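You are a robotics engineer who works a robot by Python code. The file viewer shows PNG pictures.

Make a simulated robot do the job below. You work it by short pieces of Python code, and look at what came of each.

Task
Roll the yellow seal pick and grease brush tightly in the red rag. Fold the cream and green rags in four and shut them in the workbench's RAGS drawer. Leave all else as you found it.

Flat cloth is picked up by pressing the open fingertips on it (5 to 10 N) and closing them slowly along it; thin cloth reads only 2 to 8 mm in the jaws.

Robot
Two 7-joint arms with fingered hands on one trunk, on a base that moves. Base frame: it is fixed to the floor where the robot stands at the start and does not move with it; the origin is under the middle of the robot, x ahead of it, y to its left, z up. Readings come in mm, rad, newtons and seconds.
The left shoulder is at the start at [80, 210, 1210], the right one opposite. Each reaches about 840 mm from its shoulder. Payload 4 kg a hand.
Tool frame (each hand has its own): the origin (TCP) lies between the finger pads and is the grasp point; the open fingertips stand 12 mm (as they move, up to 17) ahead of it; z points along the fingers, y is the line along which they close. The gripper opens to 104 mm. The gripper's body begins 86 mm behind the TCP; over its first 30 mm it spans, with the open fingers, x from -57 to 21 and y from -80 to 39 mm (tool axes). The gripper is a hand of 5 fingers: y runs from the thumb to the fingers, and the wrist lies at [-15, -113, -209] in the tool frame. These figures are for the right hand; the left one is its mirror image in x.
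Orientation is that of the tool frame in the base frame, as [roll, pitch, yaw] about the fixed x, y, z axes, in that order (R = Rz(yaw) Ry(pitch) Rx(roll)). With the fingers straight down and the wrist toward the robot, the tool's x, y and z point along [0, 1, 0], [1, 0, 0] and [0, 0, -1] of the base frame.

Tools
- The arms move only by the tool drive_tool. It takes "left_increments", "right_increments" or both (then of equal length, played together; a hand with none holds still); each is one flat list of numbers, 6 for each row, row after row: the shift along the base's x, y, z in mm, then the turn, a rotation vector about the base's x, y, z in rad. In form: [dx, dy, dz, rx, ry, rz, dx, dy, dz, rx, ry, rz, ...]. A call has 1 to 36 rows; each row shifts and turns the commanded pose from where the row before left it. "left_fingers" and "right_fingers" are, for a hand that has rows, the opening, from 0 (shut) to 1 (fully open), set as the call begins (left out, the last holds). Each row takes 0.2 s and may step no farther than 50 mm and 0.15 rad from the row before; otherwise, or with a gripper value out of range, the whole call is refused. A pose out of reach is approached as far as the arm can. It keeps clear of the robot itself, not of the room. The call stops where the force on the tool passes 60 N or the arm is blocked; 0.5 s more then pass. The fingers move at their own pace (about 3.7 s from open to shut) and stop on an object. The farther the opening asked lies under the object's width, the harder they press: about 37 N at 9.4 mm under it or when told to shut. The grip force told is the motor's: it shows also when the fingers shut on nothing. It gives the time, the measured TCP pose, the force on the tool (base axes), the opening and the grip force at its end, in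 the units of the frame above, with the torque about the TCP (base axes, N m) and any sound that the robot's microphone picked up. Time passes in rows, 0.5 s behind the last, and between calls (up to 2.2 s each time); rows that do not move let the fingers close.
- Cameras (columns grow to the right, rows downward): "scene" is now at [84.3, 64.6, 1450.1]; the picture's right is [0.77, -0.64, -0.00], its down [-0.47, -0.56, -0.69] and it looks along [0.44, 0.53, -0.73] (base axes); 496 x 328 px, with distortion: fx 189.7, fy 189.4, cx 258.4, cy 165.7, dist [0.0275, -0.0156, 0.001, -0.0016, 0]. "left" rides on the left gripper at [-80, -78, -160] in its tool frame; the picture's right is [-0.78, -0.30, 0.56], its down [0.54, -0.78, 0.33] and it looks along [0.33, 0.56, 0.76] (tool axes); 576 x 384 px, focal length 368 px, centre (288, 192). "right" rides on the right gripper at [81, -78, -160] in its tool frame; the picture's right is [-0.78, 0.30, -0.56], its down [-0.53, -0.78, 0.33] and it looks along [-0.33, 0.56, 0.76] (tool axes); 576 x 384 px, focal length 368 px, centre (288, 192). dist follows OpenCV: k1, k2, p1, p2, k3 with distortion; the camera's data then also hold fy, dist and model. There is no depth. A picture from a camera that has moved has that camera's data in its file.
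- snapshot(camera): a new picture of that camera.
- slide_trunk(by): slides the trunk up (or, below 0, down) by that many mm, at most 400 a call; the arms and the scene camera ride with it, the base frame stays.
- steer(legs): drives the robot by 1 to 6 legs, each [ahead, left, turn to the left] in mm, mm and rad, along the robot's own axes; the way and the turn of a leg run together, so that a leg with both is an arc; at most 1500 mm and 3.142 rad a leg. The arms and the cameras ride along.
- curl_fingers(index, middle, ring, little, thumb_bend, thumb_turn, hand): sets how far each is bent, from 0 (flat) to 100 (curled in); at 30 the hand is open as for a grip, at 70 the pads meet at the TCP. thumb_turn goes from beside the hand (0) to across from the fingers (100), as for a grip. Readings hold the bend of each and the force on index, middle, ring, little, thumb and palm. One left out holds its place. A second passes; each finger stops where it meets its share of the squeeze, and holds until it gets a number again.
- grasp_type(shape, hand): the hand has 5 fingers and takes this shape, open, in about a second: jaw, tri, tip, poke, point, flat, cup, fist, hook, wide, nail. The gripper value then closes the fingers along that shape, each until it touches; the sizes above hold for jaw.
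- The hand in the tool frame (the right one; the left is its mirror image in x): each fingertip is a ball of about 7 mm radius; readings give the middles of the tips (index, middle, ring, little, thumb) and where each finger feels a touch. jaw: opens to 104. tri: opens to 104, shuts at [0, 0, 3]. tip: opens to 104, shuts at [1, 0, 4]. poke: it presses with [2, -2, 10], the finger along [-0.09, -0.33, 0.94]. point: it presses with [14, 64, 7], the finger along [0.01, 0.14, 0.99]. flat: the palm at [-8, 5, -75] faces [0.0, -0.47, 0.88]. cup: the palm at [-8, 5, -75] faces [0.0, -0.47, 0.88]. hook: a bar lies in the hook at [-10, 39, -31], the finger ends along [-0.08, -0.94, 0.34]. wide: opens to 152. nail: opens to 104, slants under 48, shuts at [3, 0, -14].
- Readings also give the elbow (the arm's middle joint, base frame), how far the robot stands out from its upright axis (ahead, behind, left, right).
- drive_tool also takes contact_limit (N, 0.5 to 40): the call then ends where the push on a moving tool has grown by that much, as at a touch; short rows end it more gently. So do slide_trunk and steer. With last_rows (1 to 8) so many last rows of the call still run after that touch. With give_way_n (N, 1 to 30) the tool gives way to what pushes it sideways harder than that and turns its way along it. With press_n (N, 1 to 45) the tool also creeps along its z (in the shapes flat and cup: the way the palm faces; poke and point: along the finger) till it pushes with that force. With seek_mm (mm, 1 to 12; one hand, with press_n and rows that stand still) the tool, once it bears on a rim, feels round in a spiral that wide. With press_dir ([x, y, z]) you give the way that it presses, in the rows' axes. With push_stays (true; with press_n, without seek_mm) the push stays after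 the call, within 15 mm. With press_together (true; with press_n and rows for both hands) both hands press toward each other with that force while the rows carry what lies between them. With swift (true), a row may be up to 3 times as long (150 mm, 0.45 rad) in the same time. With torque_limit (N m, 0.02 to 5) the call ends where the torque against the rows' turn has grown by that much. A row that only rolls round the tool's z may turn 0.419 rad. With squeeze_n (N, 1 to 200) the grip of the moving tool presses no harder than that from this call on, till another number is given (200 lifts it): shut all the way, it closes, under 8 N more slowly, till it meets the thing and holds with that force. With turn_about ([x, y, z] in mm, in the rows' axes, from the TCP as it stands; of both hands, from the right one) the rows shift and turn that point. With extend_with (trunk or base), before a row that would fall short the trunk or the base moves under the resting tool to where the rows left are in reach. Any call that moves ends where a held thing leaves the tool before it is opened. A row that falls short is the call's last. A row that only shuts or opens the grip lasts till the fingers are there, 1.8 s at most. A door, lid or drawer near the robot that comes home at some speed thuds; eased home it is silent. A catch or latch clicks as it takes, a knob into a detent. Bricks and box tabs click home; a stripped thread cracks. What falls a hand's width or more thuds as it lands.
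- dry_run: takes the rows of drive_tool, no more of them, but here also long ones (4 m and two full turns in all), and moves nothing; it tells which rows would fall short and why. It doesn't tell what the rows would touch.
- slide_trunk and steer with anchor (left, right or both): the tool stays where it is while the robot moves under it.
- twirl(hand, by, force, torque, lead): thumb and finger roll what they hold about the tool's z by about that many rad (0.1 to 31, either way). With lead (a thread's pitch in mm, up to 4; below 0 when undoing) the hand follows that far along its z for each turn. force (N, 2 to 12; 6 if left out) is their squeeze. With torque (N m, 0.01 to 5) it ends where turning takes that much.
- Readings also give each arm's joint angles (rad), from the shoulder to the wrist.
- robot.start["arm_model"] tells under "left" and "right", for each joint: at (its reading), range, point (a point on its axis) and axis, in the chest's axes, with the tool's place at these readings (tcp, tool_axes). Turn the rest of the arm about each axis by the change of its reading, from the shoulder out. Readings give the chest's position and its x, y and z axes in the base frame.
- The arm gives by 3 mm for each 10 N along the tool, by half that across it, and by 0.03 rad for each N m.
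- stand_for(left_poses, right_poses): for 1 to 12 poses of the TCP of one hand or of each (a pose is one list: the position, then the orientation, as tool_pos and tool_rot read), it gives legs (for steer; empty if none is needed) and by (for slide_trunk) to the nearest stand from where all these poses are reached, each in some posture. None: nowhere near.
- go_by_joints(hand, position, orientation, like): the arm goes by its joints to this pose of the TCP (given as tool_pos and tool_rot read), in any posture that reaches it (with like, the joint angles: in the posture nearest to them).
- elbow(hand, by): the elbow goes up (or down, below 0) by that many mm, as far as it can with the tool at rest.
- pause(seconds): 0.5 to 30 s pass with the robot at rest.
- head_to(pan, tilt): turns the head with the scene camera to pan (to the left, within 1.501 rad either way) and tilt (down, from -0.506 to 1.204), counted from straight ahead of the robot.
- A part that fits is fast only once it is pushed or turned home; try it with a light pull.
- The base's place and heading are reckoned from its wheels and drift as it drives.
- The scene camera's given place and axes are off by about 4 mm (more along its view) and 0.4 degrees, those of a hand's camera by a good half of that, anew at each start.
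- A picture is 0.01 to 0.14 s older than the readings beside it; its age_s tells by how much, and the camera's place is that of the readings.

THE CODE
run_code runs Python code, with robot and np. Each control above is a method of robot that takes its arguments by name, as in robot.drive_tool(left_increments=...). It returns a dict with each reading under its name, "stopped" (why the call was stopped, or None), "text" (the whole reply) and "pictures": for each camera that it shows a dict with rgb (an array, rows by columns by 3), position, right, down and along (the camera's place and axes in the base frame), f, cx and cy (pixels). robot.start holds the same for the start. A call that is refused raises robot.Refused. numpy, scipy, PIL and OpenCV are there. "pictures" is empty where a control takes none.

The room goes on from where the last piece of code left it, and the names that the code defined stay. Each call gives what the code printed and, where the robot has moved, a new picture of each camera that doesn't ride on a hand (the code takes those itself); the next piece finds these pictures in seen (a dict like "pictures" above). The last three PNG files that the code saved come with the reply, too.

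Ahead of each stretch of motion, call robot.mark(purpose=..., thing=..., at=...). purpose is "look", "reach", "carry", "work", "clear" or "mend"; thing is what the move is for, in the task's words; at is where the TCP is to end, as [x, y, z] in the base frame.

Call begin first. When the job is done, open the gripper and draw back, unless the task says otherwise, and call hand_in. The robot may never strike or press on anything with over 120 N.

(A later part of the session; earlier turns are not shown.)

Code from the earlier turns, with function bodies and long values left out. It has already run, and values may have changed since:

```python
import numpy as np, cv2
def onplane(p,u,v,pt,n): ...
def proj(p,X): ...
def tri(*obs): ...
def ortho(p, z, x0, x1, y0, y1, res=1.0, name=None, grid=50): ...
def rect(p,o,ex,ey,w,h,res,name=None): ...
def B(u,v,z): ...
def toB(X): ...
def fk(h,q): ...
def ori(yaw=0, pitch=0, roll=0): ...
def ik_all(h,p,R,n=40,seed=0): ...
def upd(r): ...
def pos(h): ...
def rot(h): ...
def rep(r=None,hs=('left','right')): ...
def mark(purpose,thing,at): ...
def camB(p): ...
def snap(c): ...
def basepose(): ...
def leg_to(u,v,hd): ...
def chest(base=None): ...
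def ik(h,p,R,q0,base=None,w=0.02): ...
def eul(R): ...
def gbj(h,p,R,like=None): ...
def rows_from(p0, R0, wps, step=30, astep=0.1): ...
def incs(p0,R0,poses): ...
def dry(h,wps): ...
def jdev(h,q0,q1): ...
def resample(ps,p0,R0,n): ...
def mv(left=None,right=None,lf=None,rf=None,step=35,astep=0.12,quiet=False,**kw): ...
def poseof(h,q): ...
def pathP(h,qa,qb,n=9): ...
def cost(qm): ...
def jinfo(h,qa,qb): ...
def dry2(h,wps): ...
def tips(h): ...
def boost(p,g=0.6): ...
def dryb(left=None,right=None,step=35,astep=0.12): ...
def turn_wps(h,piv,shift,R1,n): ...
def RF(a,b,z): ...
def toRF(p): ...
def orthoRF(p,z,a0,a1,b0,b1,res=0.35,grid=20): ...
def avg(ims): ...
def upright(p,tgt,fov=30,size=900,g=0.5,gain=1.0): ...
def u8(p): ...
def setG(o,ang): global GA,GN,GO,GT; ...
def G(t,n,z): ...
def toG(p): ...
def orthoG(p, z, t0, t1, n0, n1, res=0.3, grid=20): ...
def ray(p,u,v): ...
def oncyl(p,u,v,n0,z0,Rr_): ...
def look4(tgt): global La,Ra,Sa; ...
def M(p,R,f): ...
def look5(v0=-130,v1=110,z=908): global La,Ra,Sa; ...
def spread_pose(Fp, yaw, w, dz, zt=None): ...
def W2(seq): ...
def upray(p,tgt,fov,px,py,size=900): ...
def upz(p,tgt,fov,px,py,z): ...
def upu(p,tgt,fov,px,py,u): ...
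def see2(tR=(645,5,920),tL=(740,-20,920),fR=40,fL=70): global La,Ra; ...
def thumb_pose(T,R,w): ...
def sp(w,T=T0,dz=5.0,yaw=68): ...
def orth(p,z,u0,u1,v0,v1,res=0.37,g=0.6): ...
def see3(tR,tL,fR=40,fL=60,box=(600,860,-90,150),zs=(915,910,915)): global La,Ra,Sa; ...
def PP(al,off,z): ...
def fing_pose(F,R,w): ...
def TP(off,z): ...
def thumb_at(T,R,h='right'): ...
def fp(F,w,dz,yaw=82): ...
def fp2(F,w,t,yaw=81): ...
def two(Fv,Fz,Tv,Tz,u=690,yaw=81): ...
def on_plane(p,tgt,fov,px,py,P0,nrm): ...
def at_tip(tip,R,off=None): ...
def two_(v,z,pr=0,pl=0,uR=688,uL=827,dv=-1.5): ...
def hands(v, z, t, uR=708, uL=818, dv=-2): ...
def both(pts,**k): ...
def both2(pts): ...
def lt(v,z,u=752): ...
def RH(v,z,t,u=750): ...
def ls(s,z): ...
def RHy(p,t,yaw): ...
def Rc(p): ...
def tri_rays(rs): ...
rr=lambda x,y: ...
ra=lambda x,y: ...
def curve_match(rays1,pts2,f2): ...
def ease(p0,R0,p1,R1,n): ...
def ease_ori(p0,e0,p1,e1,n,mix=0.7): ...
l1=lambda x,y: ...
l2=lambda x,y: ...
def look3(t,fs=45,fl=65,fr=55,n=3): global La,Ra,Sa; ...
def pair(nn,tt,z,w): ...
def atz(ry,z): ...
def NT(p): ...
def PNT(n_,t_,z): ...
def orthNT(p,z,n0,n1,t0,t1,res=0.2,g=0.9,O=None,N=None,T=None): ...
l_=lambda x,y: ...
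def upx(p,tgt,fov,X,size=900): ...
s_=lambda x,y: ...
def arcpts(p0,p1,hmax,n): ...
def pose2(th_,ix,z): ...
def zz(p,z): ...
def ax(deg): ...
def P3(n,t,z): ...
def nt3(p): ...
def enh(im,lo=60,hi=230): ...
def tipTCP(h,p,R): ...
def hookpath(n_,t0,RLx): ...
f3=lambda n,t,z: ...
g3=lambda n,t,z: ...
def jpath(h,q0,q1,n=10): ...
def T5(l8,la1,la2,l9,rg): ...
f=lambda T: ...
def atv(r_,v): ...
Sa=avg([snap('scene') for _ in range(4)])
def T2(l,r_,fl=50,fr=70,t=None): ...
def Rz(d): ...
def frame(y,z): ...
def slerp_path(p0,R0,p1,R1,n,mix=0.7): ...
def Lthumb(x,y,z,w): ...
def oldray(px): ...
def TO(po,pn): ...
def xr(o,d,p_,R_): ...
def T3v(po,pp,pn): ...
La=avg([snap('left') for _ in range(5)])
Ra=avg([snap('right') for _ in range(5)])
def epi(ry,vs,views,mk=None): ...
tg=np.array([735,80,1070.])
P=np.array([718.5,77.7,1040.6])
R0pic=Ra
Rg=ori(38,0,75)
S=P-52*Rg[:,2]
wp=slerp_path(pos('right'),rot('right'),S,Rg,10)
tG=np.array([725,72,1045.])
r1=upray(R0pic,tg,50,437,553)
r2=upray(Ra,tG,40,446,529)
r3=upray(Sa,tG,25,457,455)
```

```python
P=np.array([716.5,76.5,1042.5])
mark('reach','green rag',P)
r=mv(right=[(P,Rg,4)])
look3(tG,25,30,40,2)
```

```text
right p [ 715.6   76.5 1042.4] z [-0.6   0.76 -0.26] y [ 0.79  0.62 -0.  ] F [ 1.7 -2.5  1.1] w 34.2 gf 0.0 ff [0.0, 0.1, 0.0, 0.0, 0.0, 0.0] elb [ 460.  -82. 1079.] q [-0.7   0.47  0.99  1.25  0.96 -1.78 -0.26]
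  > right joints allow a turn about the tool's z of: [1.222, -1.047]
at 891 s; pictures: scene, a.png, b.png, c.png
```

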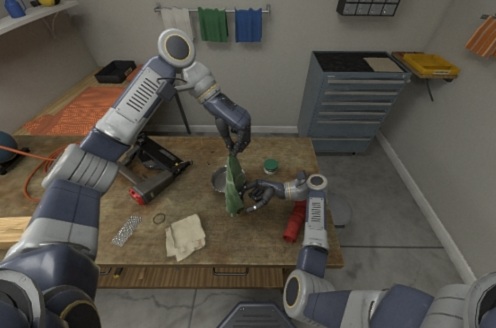

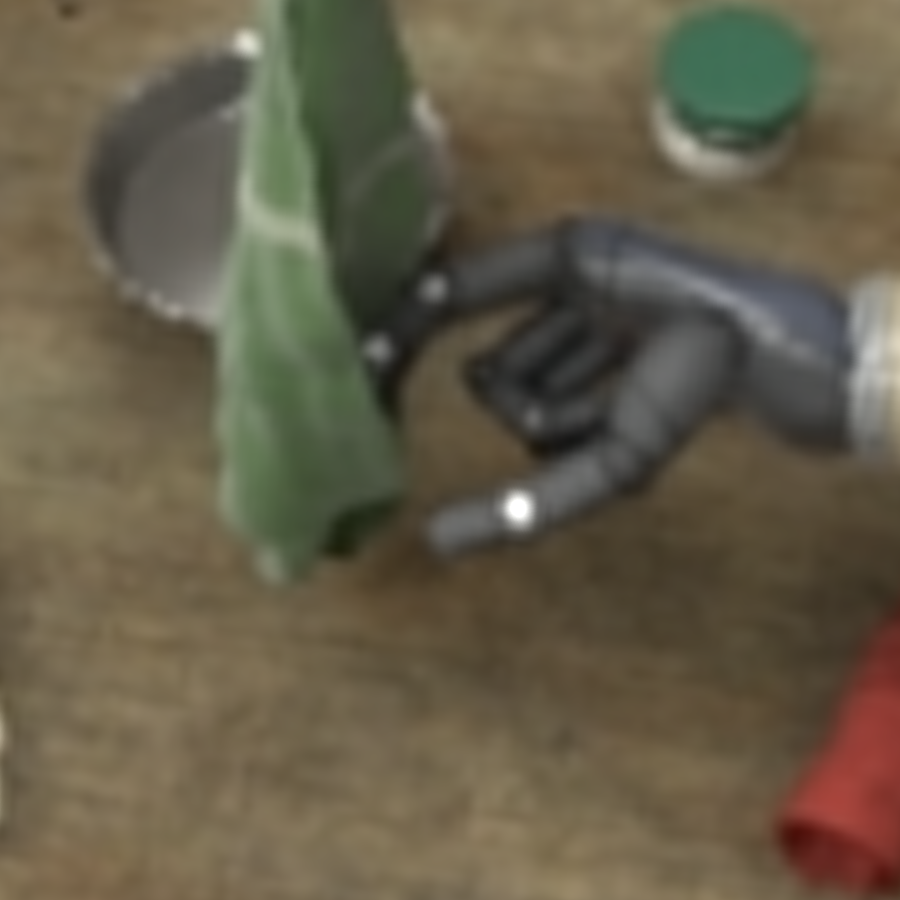

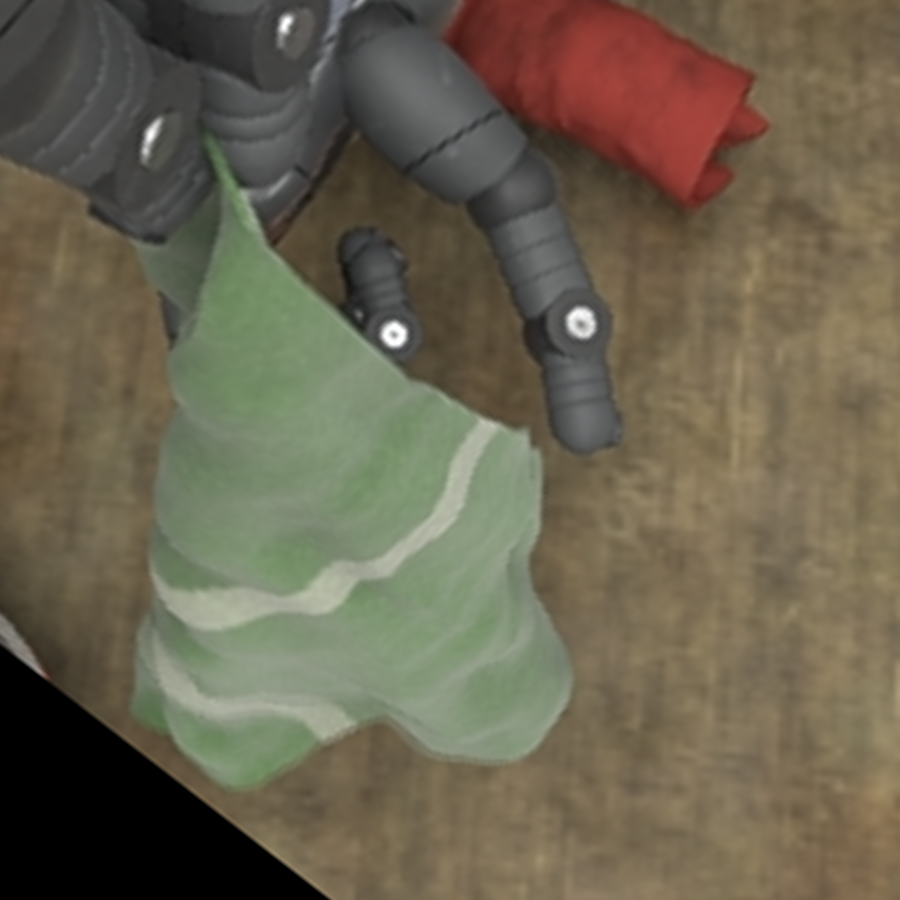

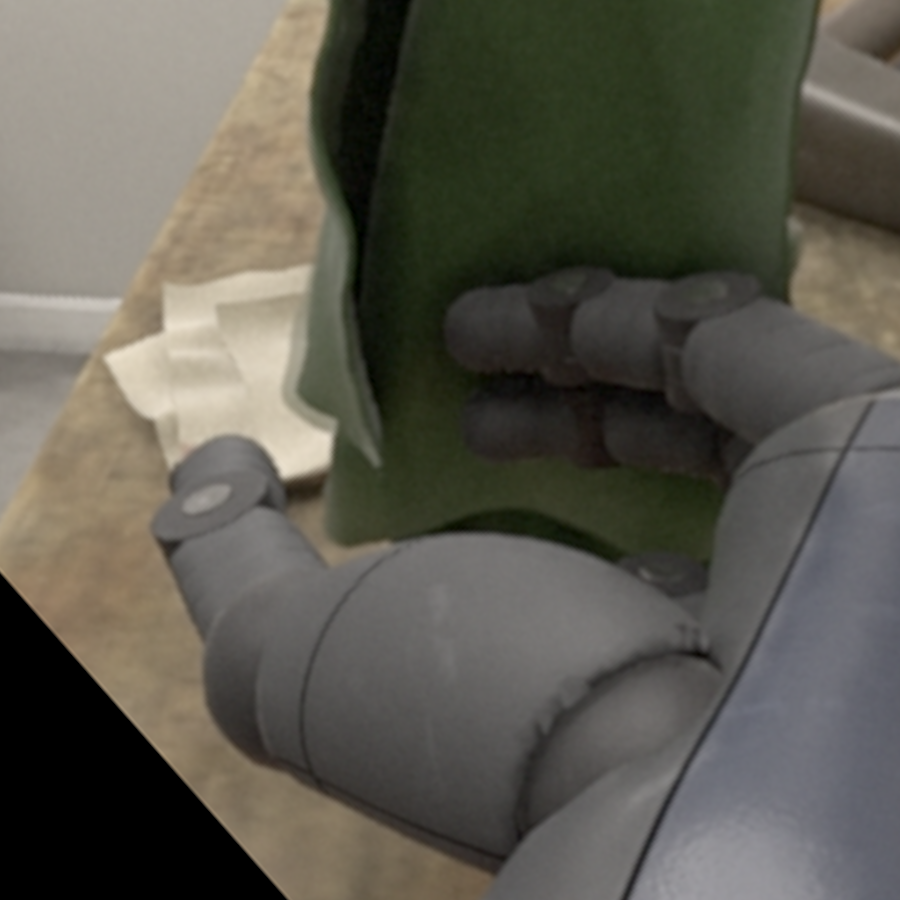

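```python
look3(tG,25,30,40,3)
```

```text
at 892 s; pictures: a.png, b.png, c.png
```

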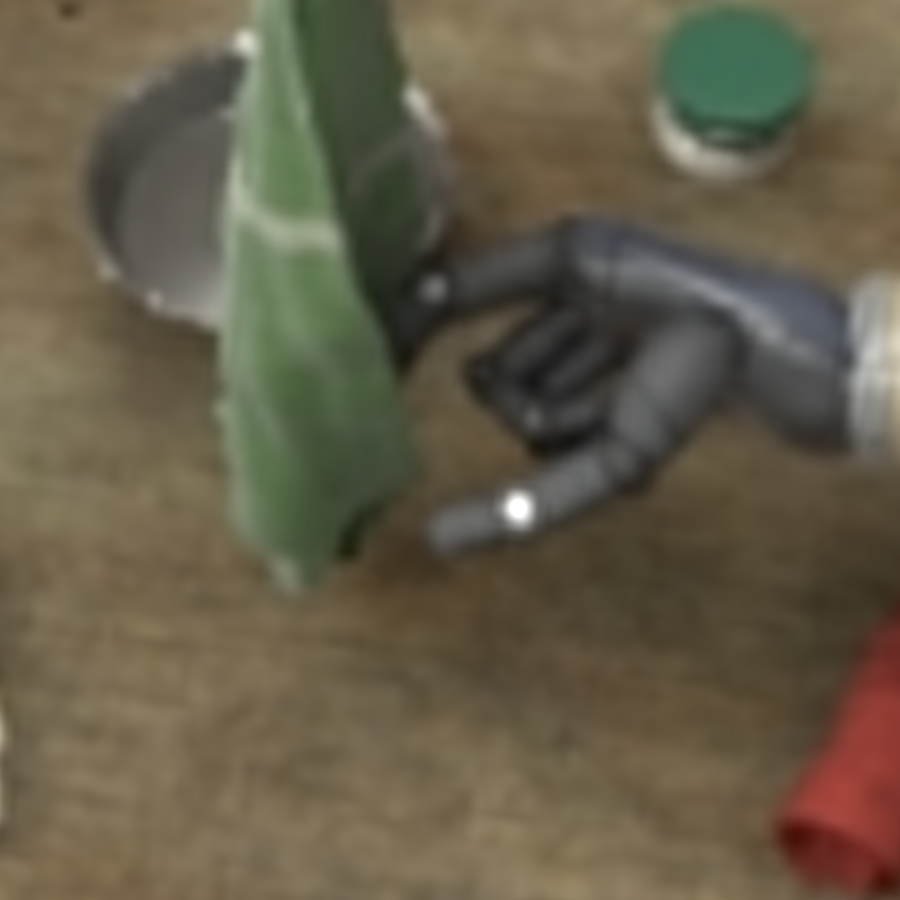

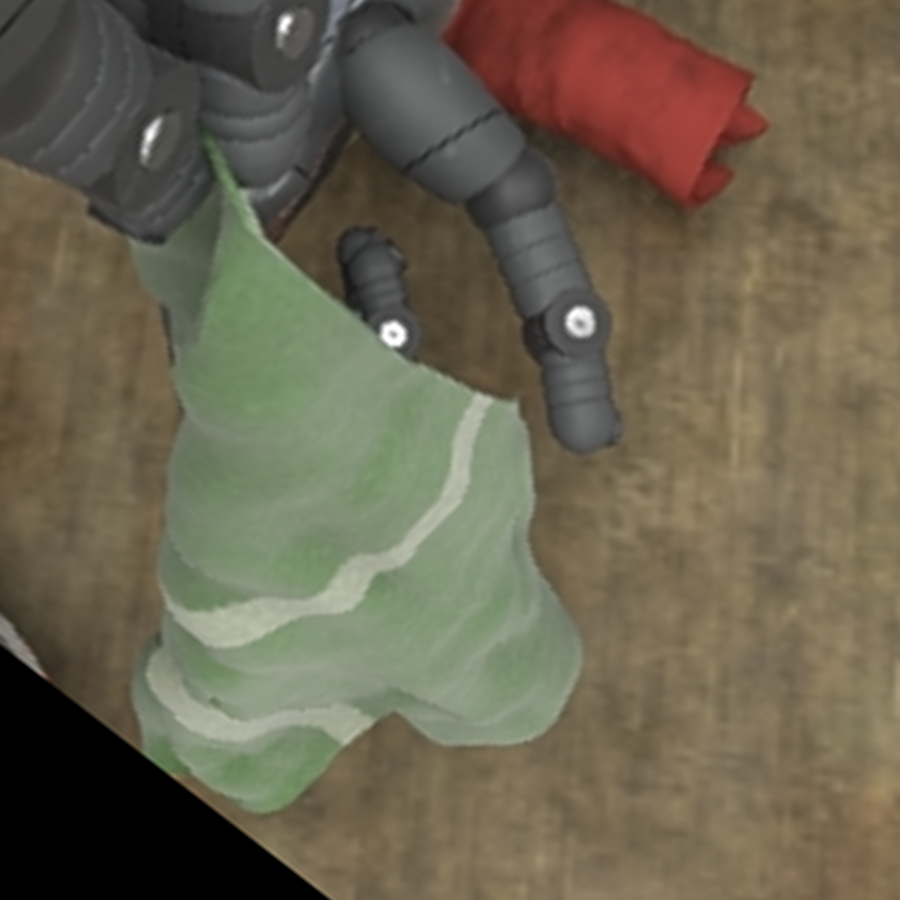

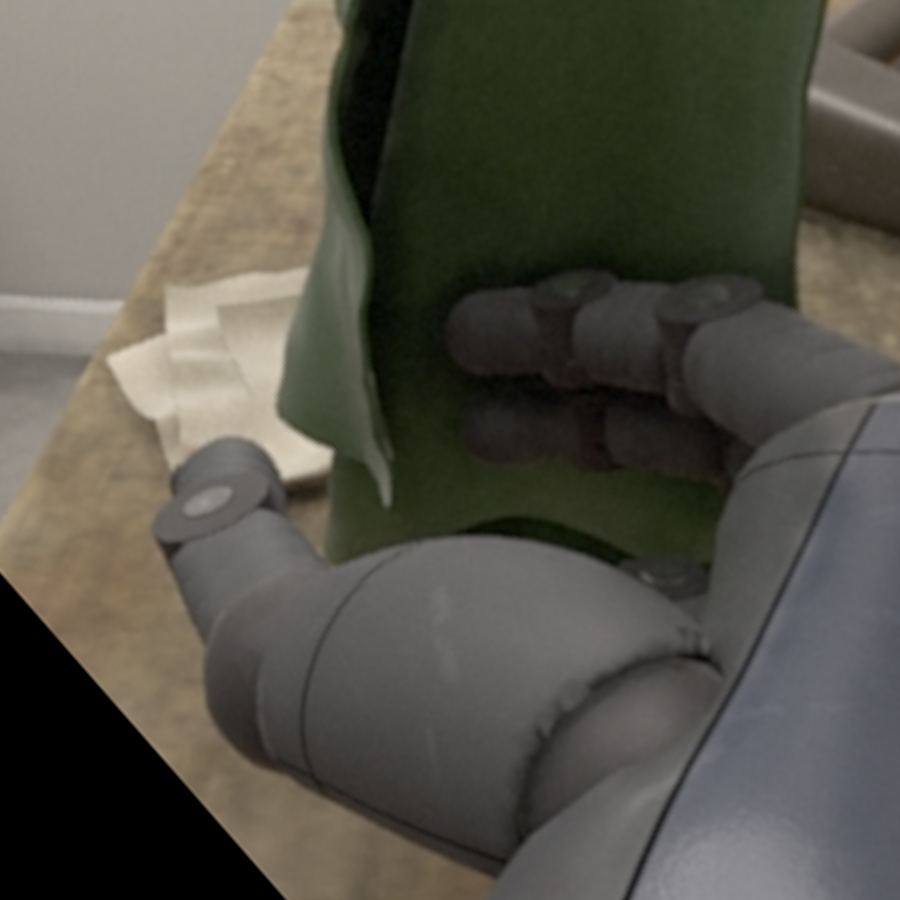

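```python
r2=upray(Ra,tG,40,389,506); r3=upray(Sa,tG,25,422,478)
X,res=tri_rays([r2,r3]); print(X,res, rot('right').T@(X-pos('right')))
r4=upray(La,tG,30,518,403)
print(tri_rays([r2,r4]))
print([np.round(atz(r2,z),1) for z in (1030,1032,1034,1036)])
print([np.round(rot('right').T@(atz(r2,z)-pos('right')),1) for z in (1030,1032,1034,1036)])
```

```text
[ 717.7   78.2 1031.2] [4.1, 4.1] [-10.789   2.702   3.007]
(array([ 713.5,   59.4, 1043.6]), [3.6, 3.6])
[array([ 714.8,   75.4, 1030. ]), array([ 715.1,   73. , 1032. ]), array([ 715.5,   70.7, 1034. ]), array([ 715.8,   68.4, 1036. ])]
[array([-12.1,  -1.3,   2.9]), array([-10.7,  -2.6,   0.4]), array([-9.3, -3.7, -2.1]), array([-7.9, -4.9, -4.5])]
at 892 s; pictures: none, as the robot has not moved
```

```python
P2=pos('right')+Rg@np.array([0,-1.5,3])
mark('reach','green rag',P2)
r=mv(right=[(P2,Rg,4)],rf=0.17)
robot.pause(seconds=1.0) if False else None
look3(tG,25,30,30,3)
```

```text
right p [ 713.5   77.4 1040.8] z [-0.59  0.76 -0.26] y [ 0.79  0.61 -0.  ] F [ 1.8 -1.9  1. ] w 17.2 gf 0.0 ff [0.1, 0.1, 0.1, 0.0, 0.0, 0.0] elb [ 455.  -83. 1078.] q [-0.71  0.45  1.    1.26  0.97 -1.77 -0.25]
  > right joints allow a turn about the tool's z of: [1.222, -1.047]
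at 894 s; pictures: scene, a.png, b.png, c.png
```

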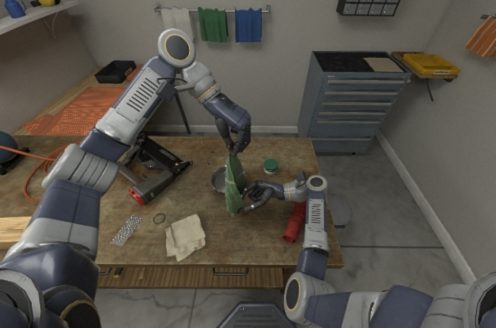

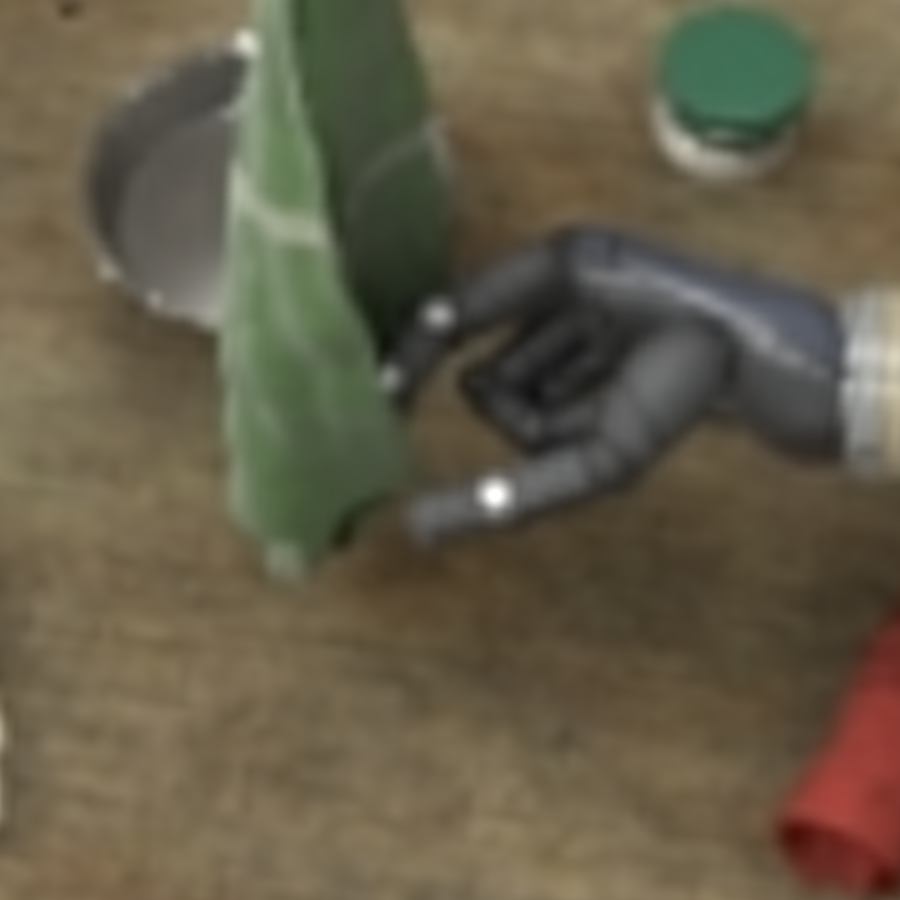

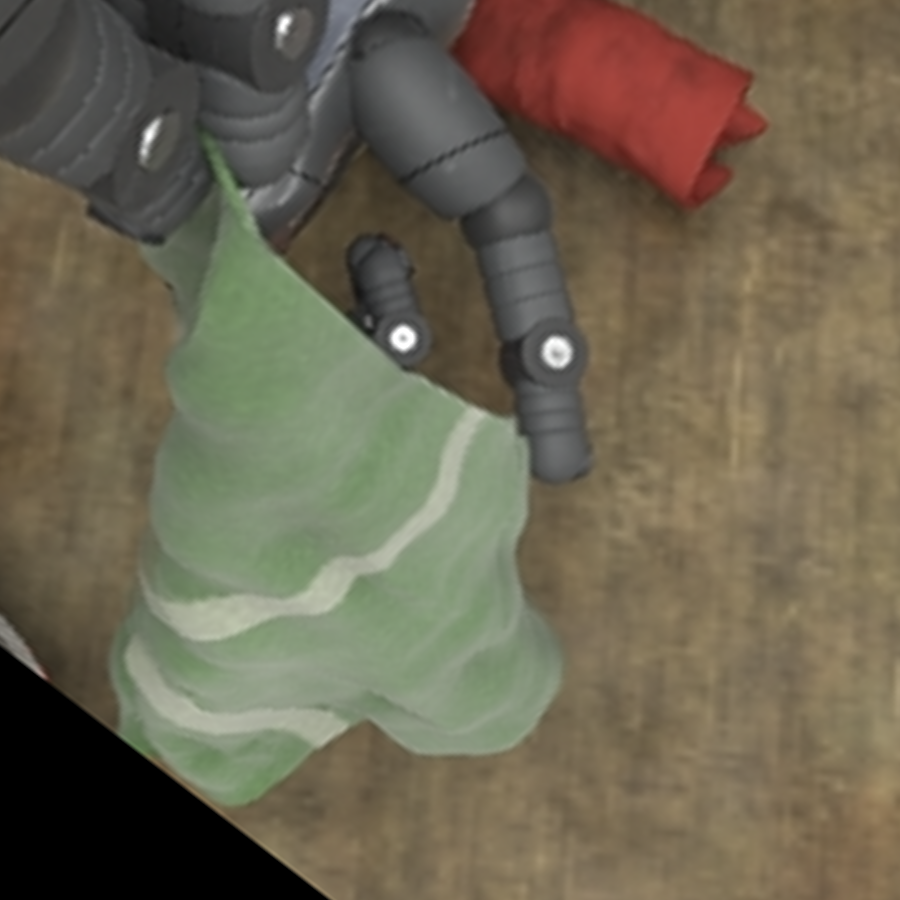

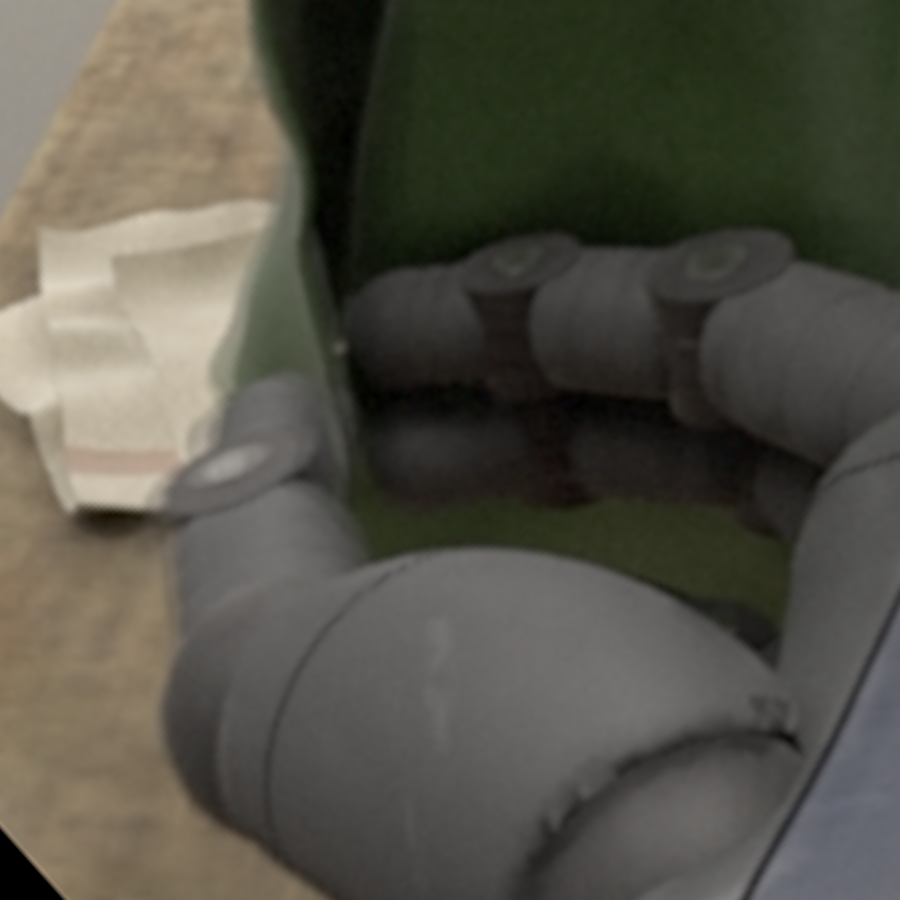

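```python
upd(robot.pause(seconds=2.0))
look3(tG,25,30,30,3)
```

```text
at 896 s; pictures: scene, a.png, b.png, c.png
```

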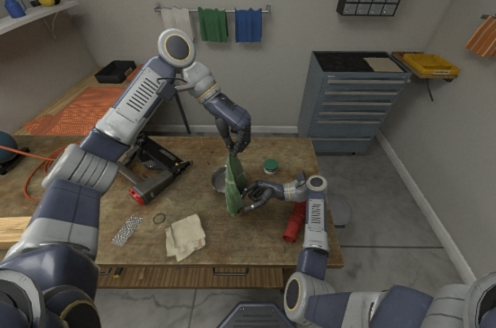

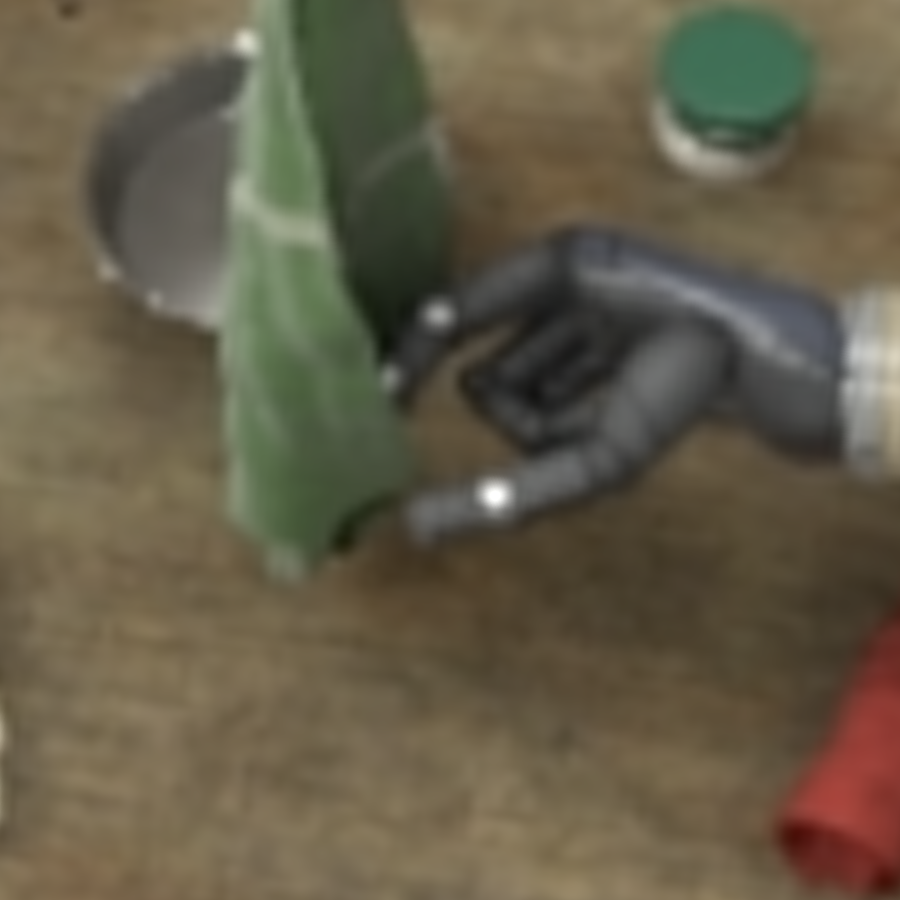

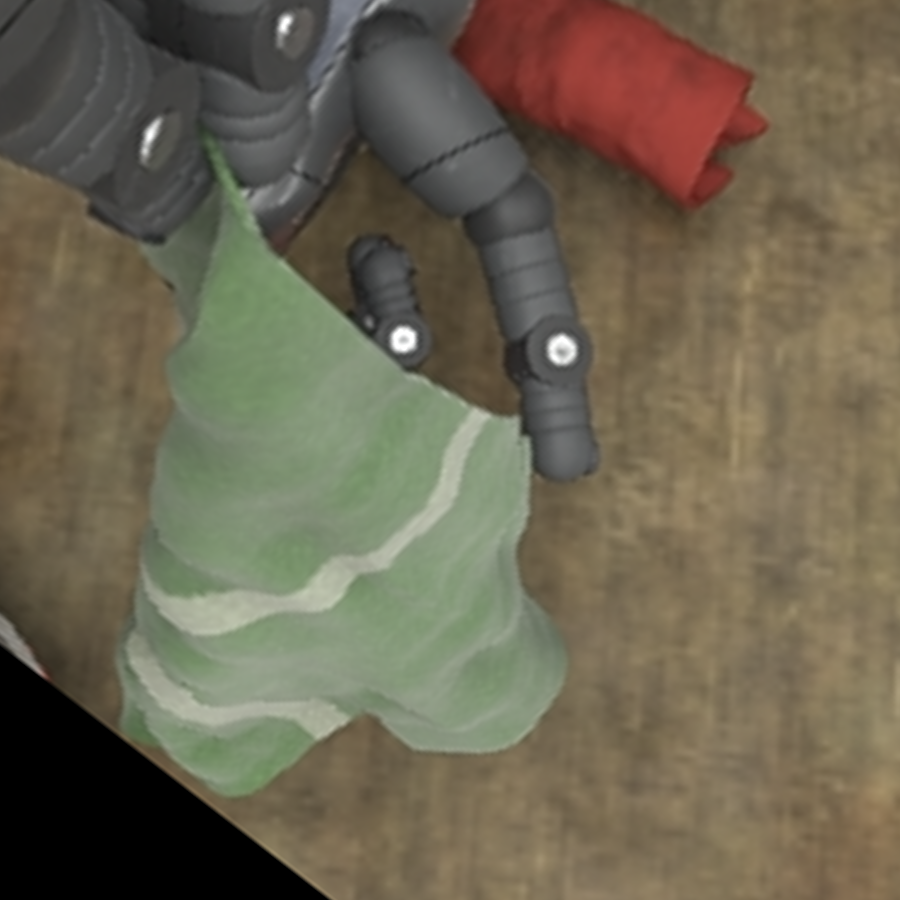

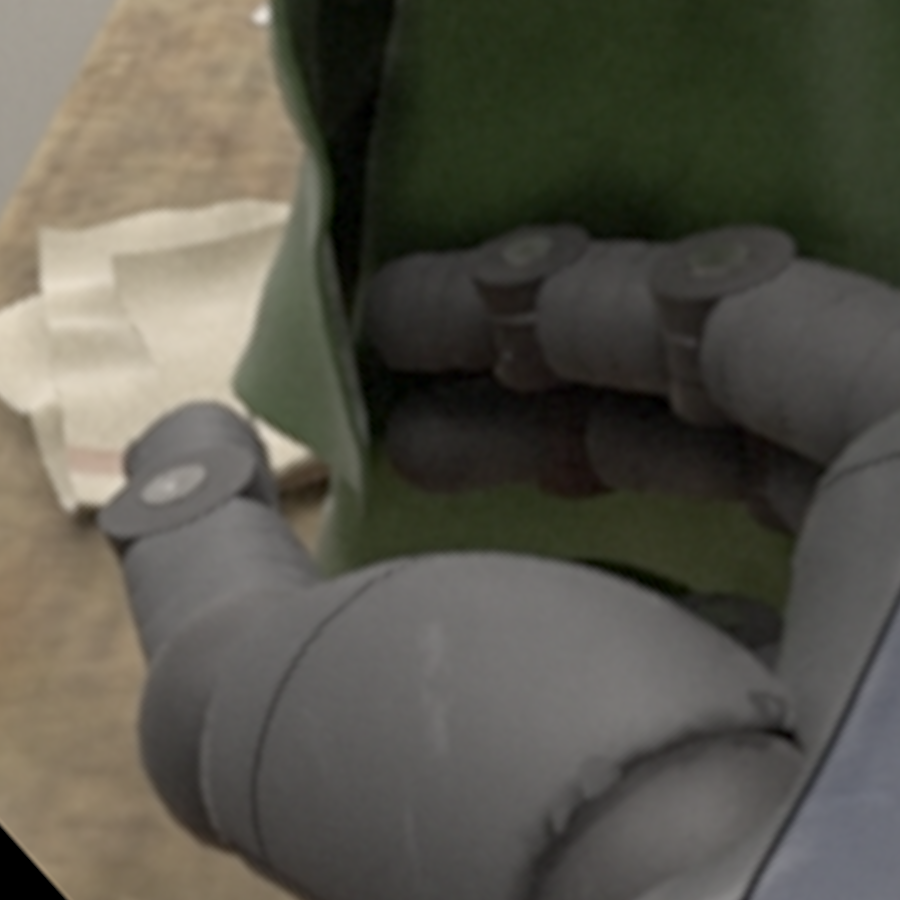

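```python
r2=upray(Ra,tG,30,360,502); r3=upray(Sa,tG,25,414,487)
X,res=tri_rays([r2,r3]); print(X,res, rot('right').T@(X-pos('right')))
print([np.round(rot('right').T@(atz(r2,z)-pos('right')),1) for z in (1030,1032,1034,1036)])
print([np.round(rot('right').T@(t-pos('right')),1) for t in tips('right')])
for i in (0,1,4): print(upx(Sa,tG,25,tips('right')[i]), upx(La,tG,30,tips('right')[i]), upx(Ra,tG,30,tips('right')[i]))
for z in (1030,1034,1038): print(upx(Sa,tG,25,atz(r2,z)),upx(La,tG,30,atz(r2,z)))
```

```text
[ 715.5   81.2 1031.3] [2.5, 2.5] [-8.895  3.643  4.242]
[array([-10.1,   1.5,   4.9]), array([-8.7,  0.3,  2.4]), array([-7.3, -0.9, -0.1]), array([-5.9, -2.1, -2.7])]
[array([ 8.2, 14.9,  4.1]), array([-9.3, 16. ,  4.5]), array([-25.2,  -7.3, -54.7]), array([-36. ,  -7.8, -62.5]), array([ -0. , -16.5,   3. ])]
(np.float64(385.7560803225301), np.float64(447.558078186734)) (np.float64(456.8468386995829), np.float64(529.4573750344101)) (np.float64(432.4988203187196), np.float64(329.85852657608007))
(np.float64(396.8629290773472), np.float64(466.3496921614035)) (np.float64(443.03627161020626), np.float64(535.2083099731855)) (np.float64(459.0865478140163), np.float64(455.8157260824152))
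(np.float64(446.9605569486268), np.float64(530.9425953213995)) (np.float64(561.8221051257989), np.float64(454.8390740906195)) (np.float64(218.08402677421634), np.float64(486.1315554511777))
(np.float64(419.52053528193613), np.float64(502.02343286425395)) (np.float64(494.60796955433756), np.float64(504.4565817193971))
(np.float64(434.7883519325133), np.float64(495.7128914445635)) (np.float64(493.95873567331716), np.float64(480.275305169771))
(np.float64(450.25817981984653), np.float64(489.0561263565569)) (np.float64(492.876475225252), np.float64(455.76474207880943))
at 896 s; pictures: none, as the robot has not moved
```

```python
Rg2=ori(12,0,75)
P3_=pos('right')+np.array([0,-1.0,1.0])
wp=slerp_path(pos('right'),rot('right'),P3_,Rg2,7)
dryb(right=wp)
mark('reach','green rag',P3_)
r=mv(right=wp)
upd(robot.pause(seconds=1.0))
look3(tG,25,30,30,3)
```

```text
7 ['every row is in reach']
right p [ 713.4   75.7 1043. ] z [-0.2   0.94 -0.26] y [0.98 0.21 0.01] F [ 1.6 -0.2 -0.9] w 16.0 gf 0.0 ff [0.0, 0.0, 0.0, 0.0, 0.1, 0.0] elb [ 348. -199. 1053.] q [-1.31 -0.07  1.15  1.64  1.36 -0.98  0.01]
  > right joints allow a turn about the tool's z of: [1.571, -2.618]
at 899 s; pictures: scene, a.png, b.png, c.png
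```

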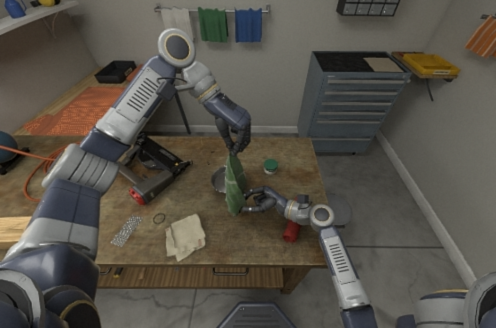

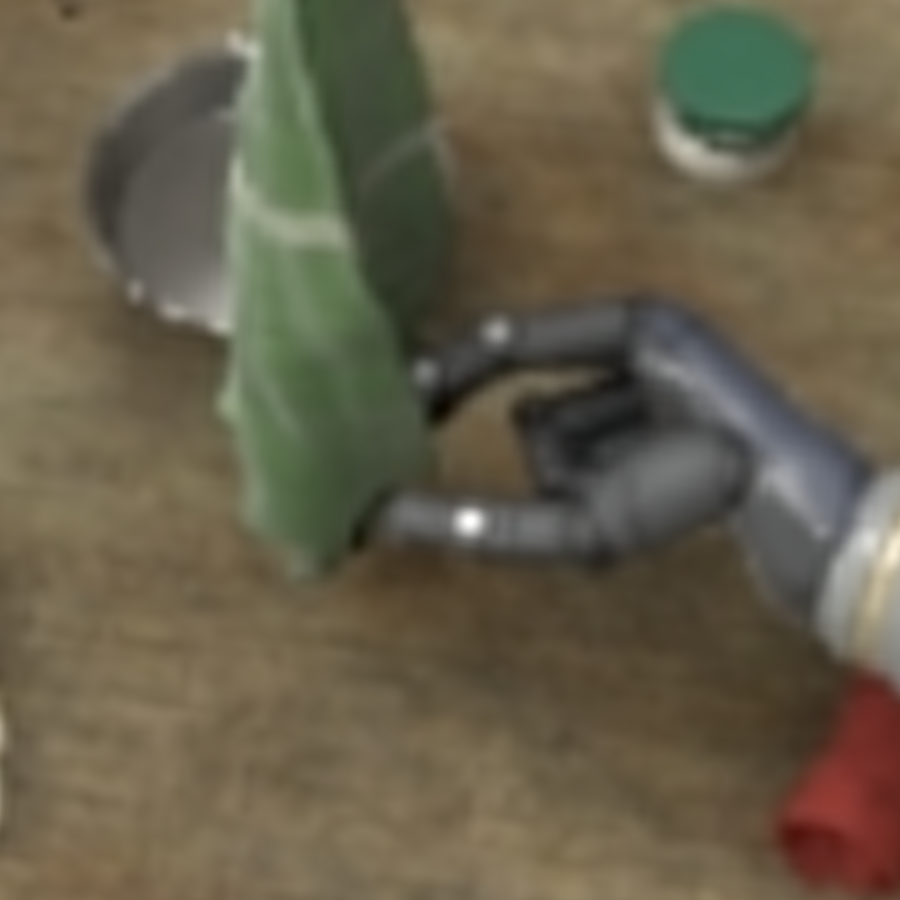

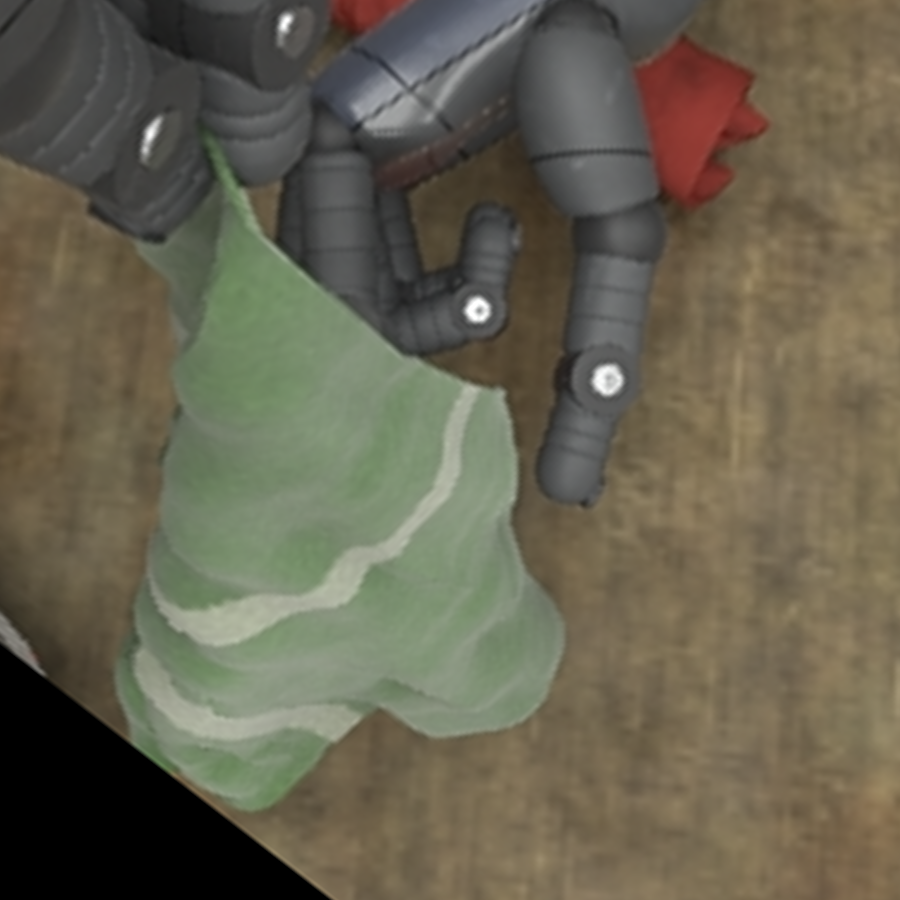

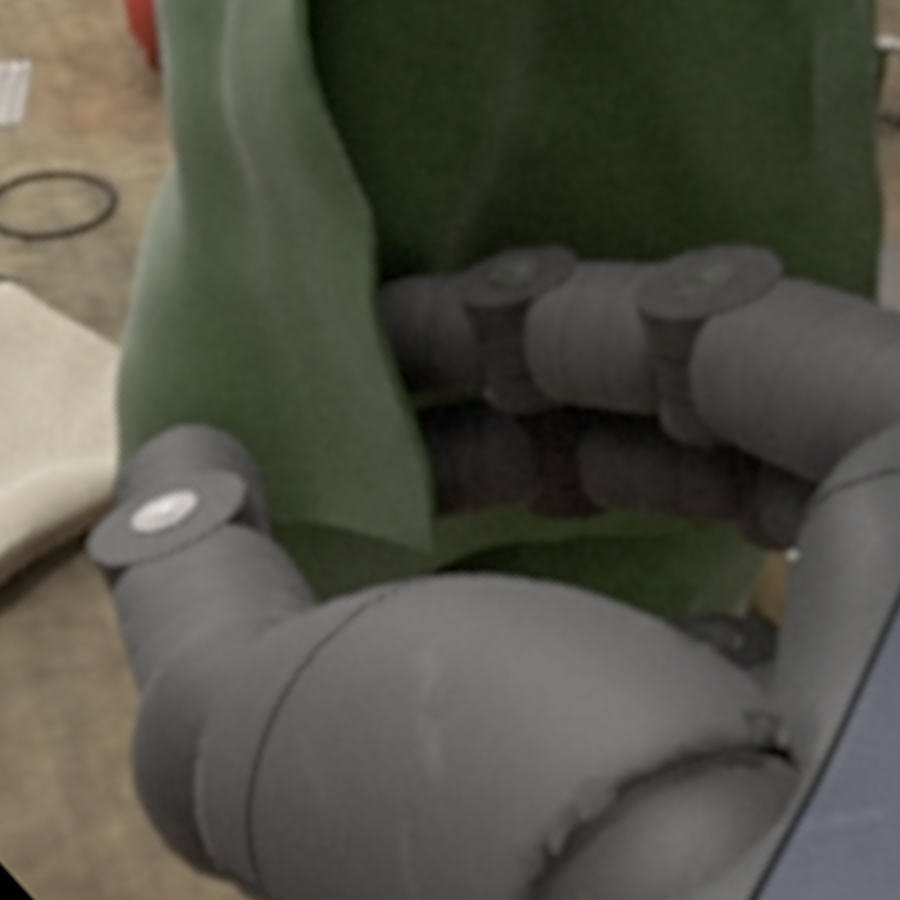

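```python
r2=upray(Ra,tG,30,431,551); r3=upray(Sa,tG,25,438,477)
X,res=tri_rays([r2,r3]); print(X,res, rot('right').T@(X-pos('right')))
print([np.round(rot('right').T@(atz(r2,z)-pos('right')),1) for z in (1030,1032,1034,1036)])
```

```text
[ 724.4   75.6 1027.3] [0.4, 0.4] [-15.681  10.241   1.274]
[array([-13.8,   8. ,  -2.1]), array([-12.3,   6.7,  -4.4]), array([-10.9,   5.4,  -6.9]), array([-9.5,  4. , -9.3])]
at 899 s; pictures: none, as the robot has not moved
```

```python
P4=pos('right')+Rg2@np.array([0,1,3.])
mark('reach','green rag',P4)
r=mv(right=[(P4,Rg2,2),(P4,Rg2,5)],rf=0.0,squeeze_n=15)
print([np.round(rot('right').T@(t-pos('right')),1) for t in tips('right')])
look3(tG,25,30,30,2)
```

```text
right p [ 713.8   79.3 1041.6] z [-0.2   0.95 -0.26] y [ 0.98  0.2  -0.  ] F [ 1.6 -1.8 -0.2] w 0.0 gf 14.9 ff [0.0, 0.1, 0.0, 0.0, 0.0, 0.1] elb [ 348. -202. 1053.] q [-1.31 -0.08  1.13  1.64  1.36 -0.96  0.03]
  > right joints allow a turn about the tool's z of: [1.571, -2.618]
[array([8. , 2.5, 3.2]), array([-8.7,  0.3,  4.1]), array([-24.5,  -7.1, -59.8]), array([-36.3,  -6.3, -66.4]), array([-0.4, -6.8,  4.1])]
at 901 s; pictures: scene, a.png, b.png, c.png
```

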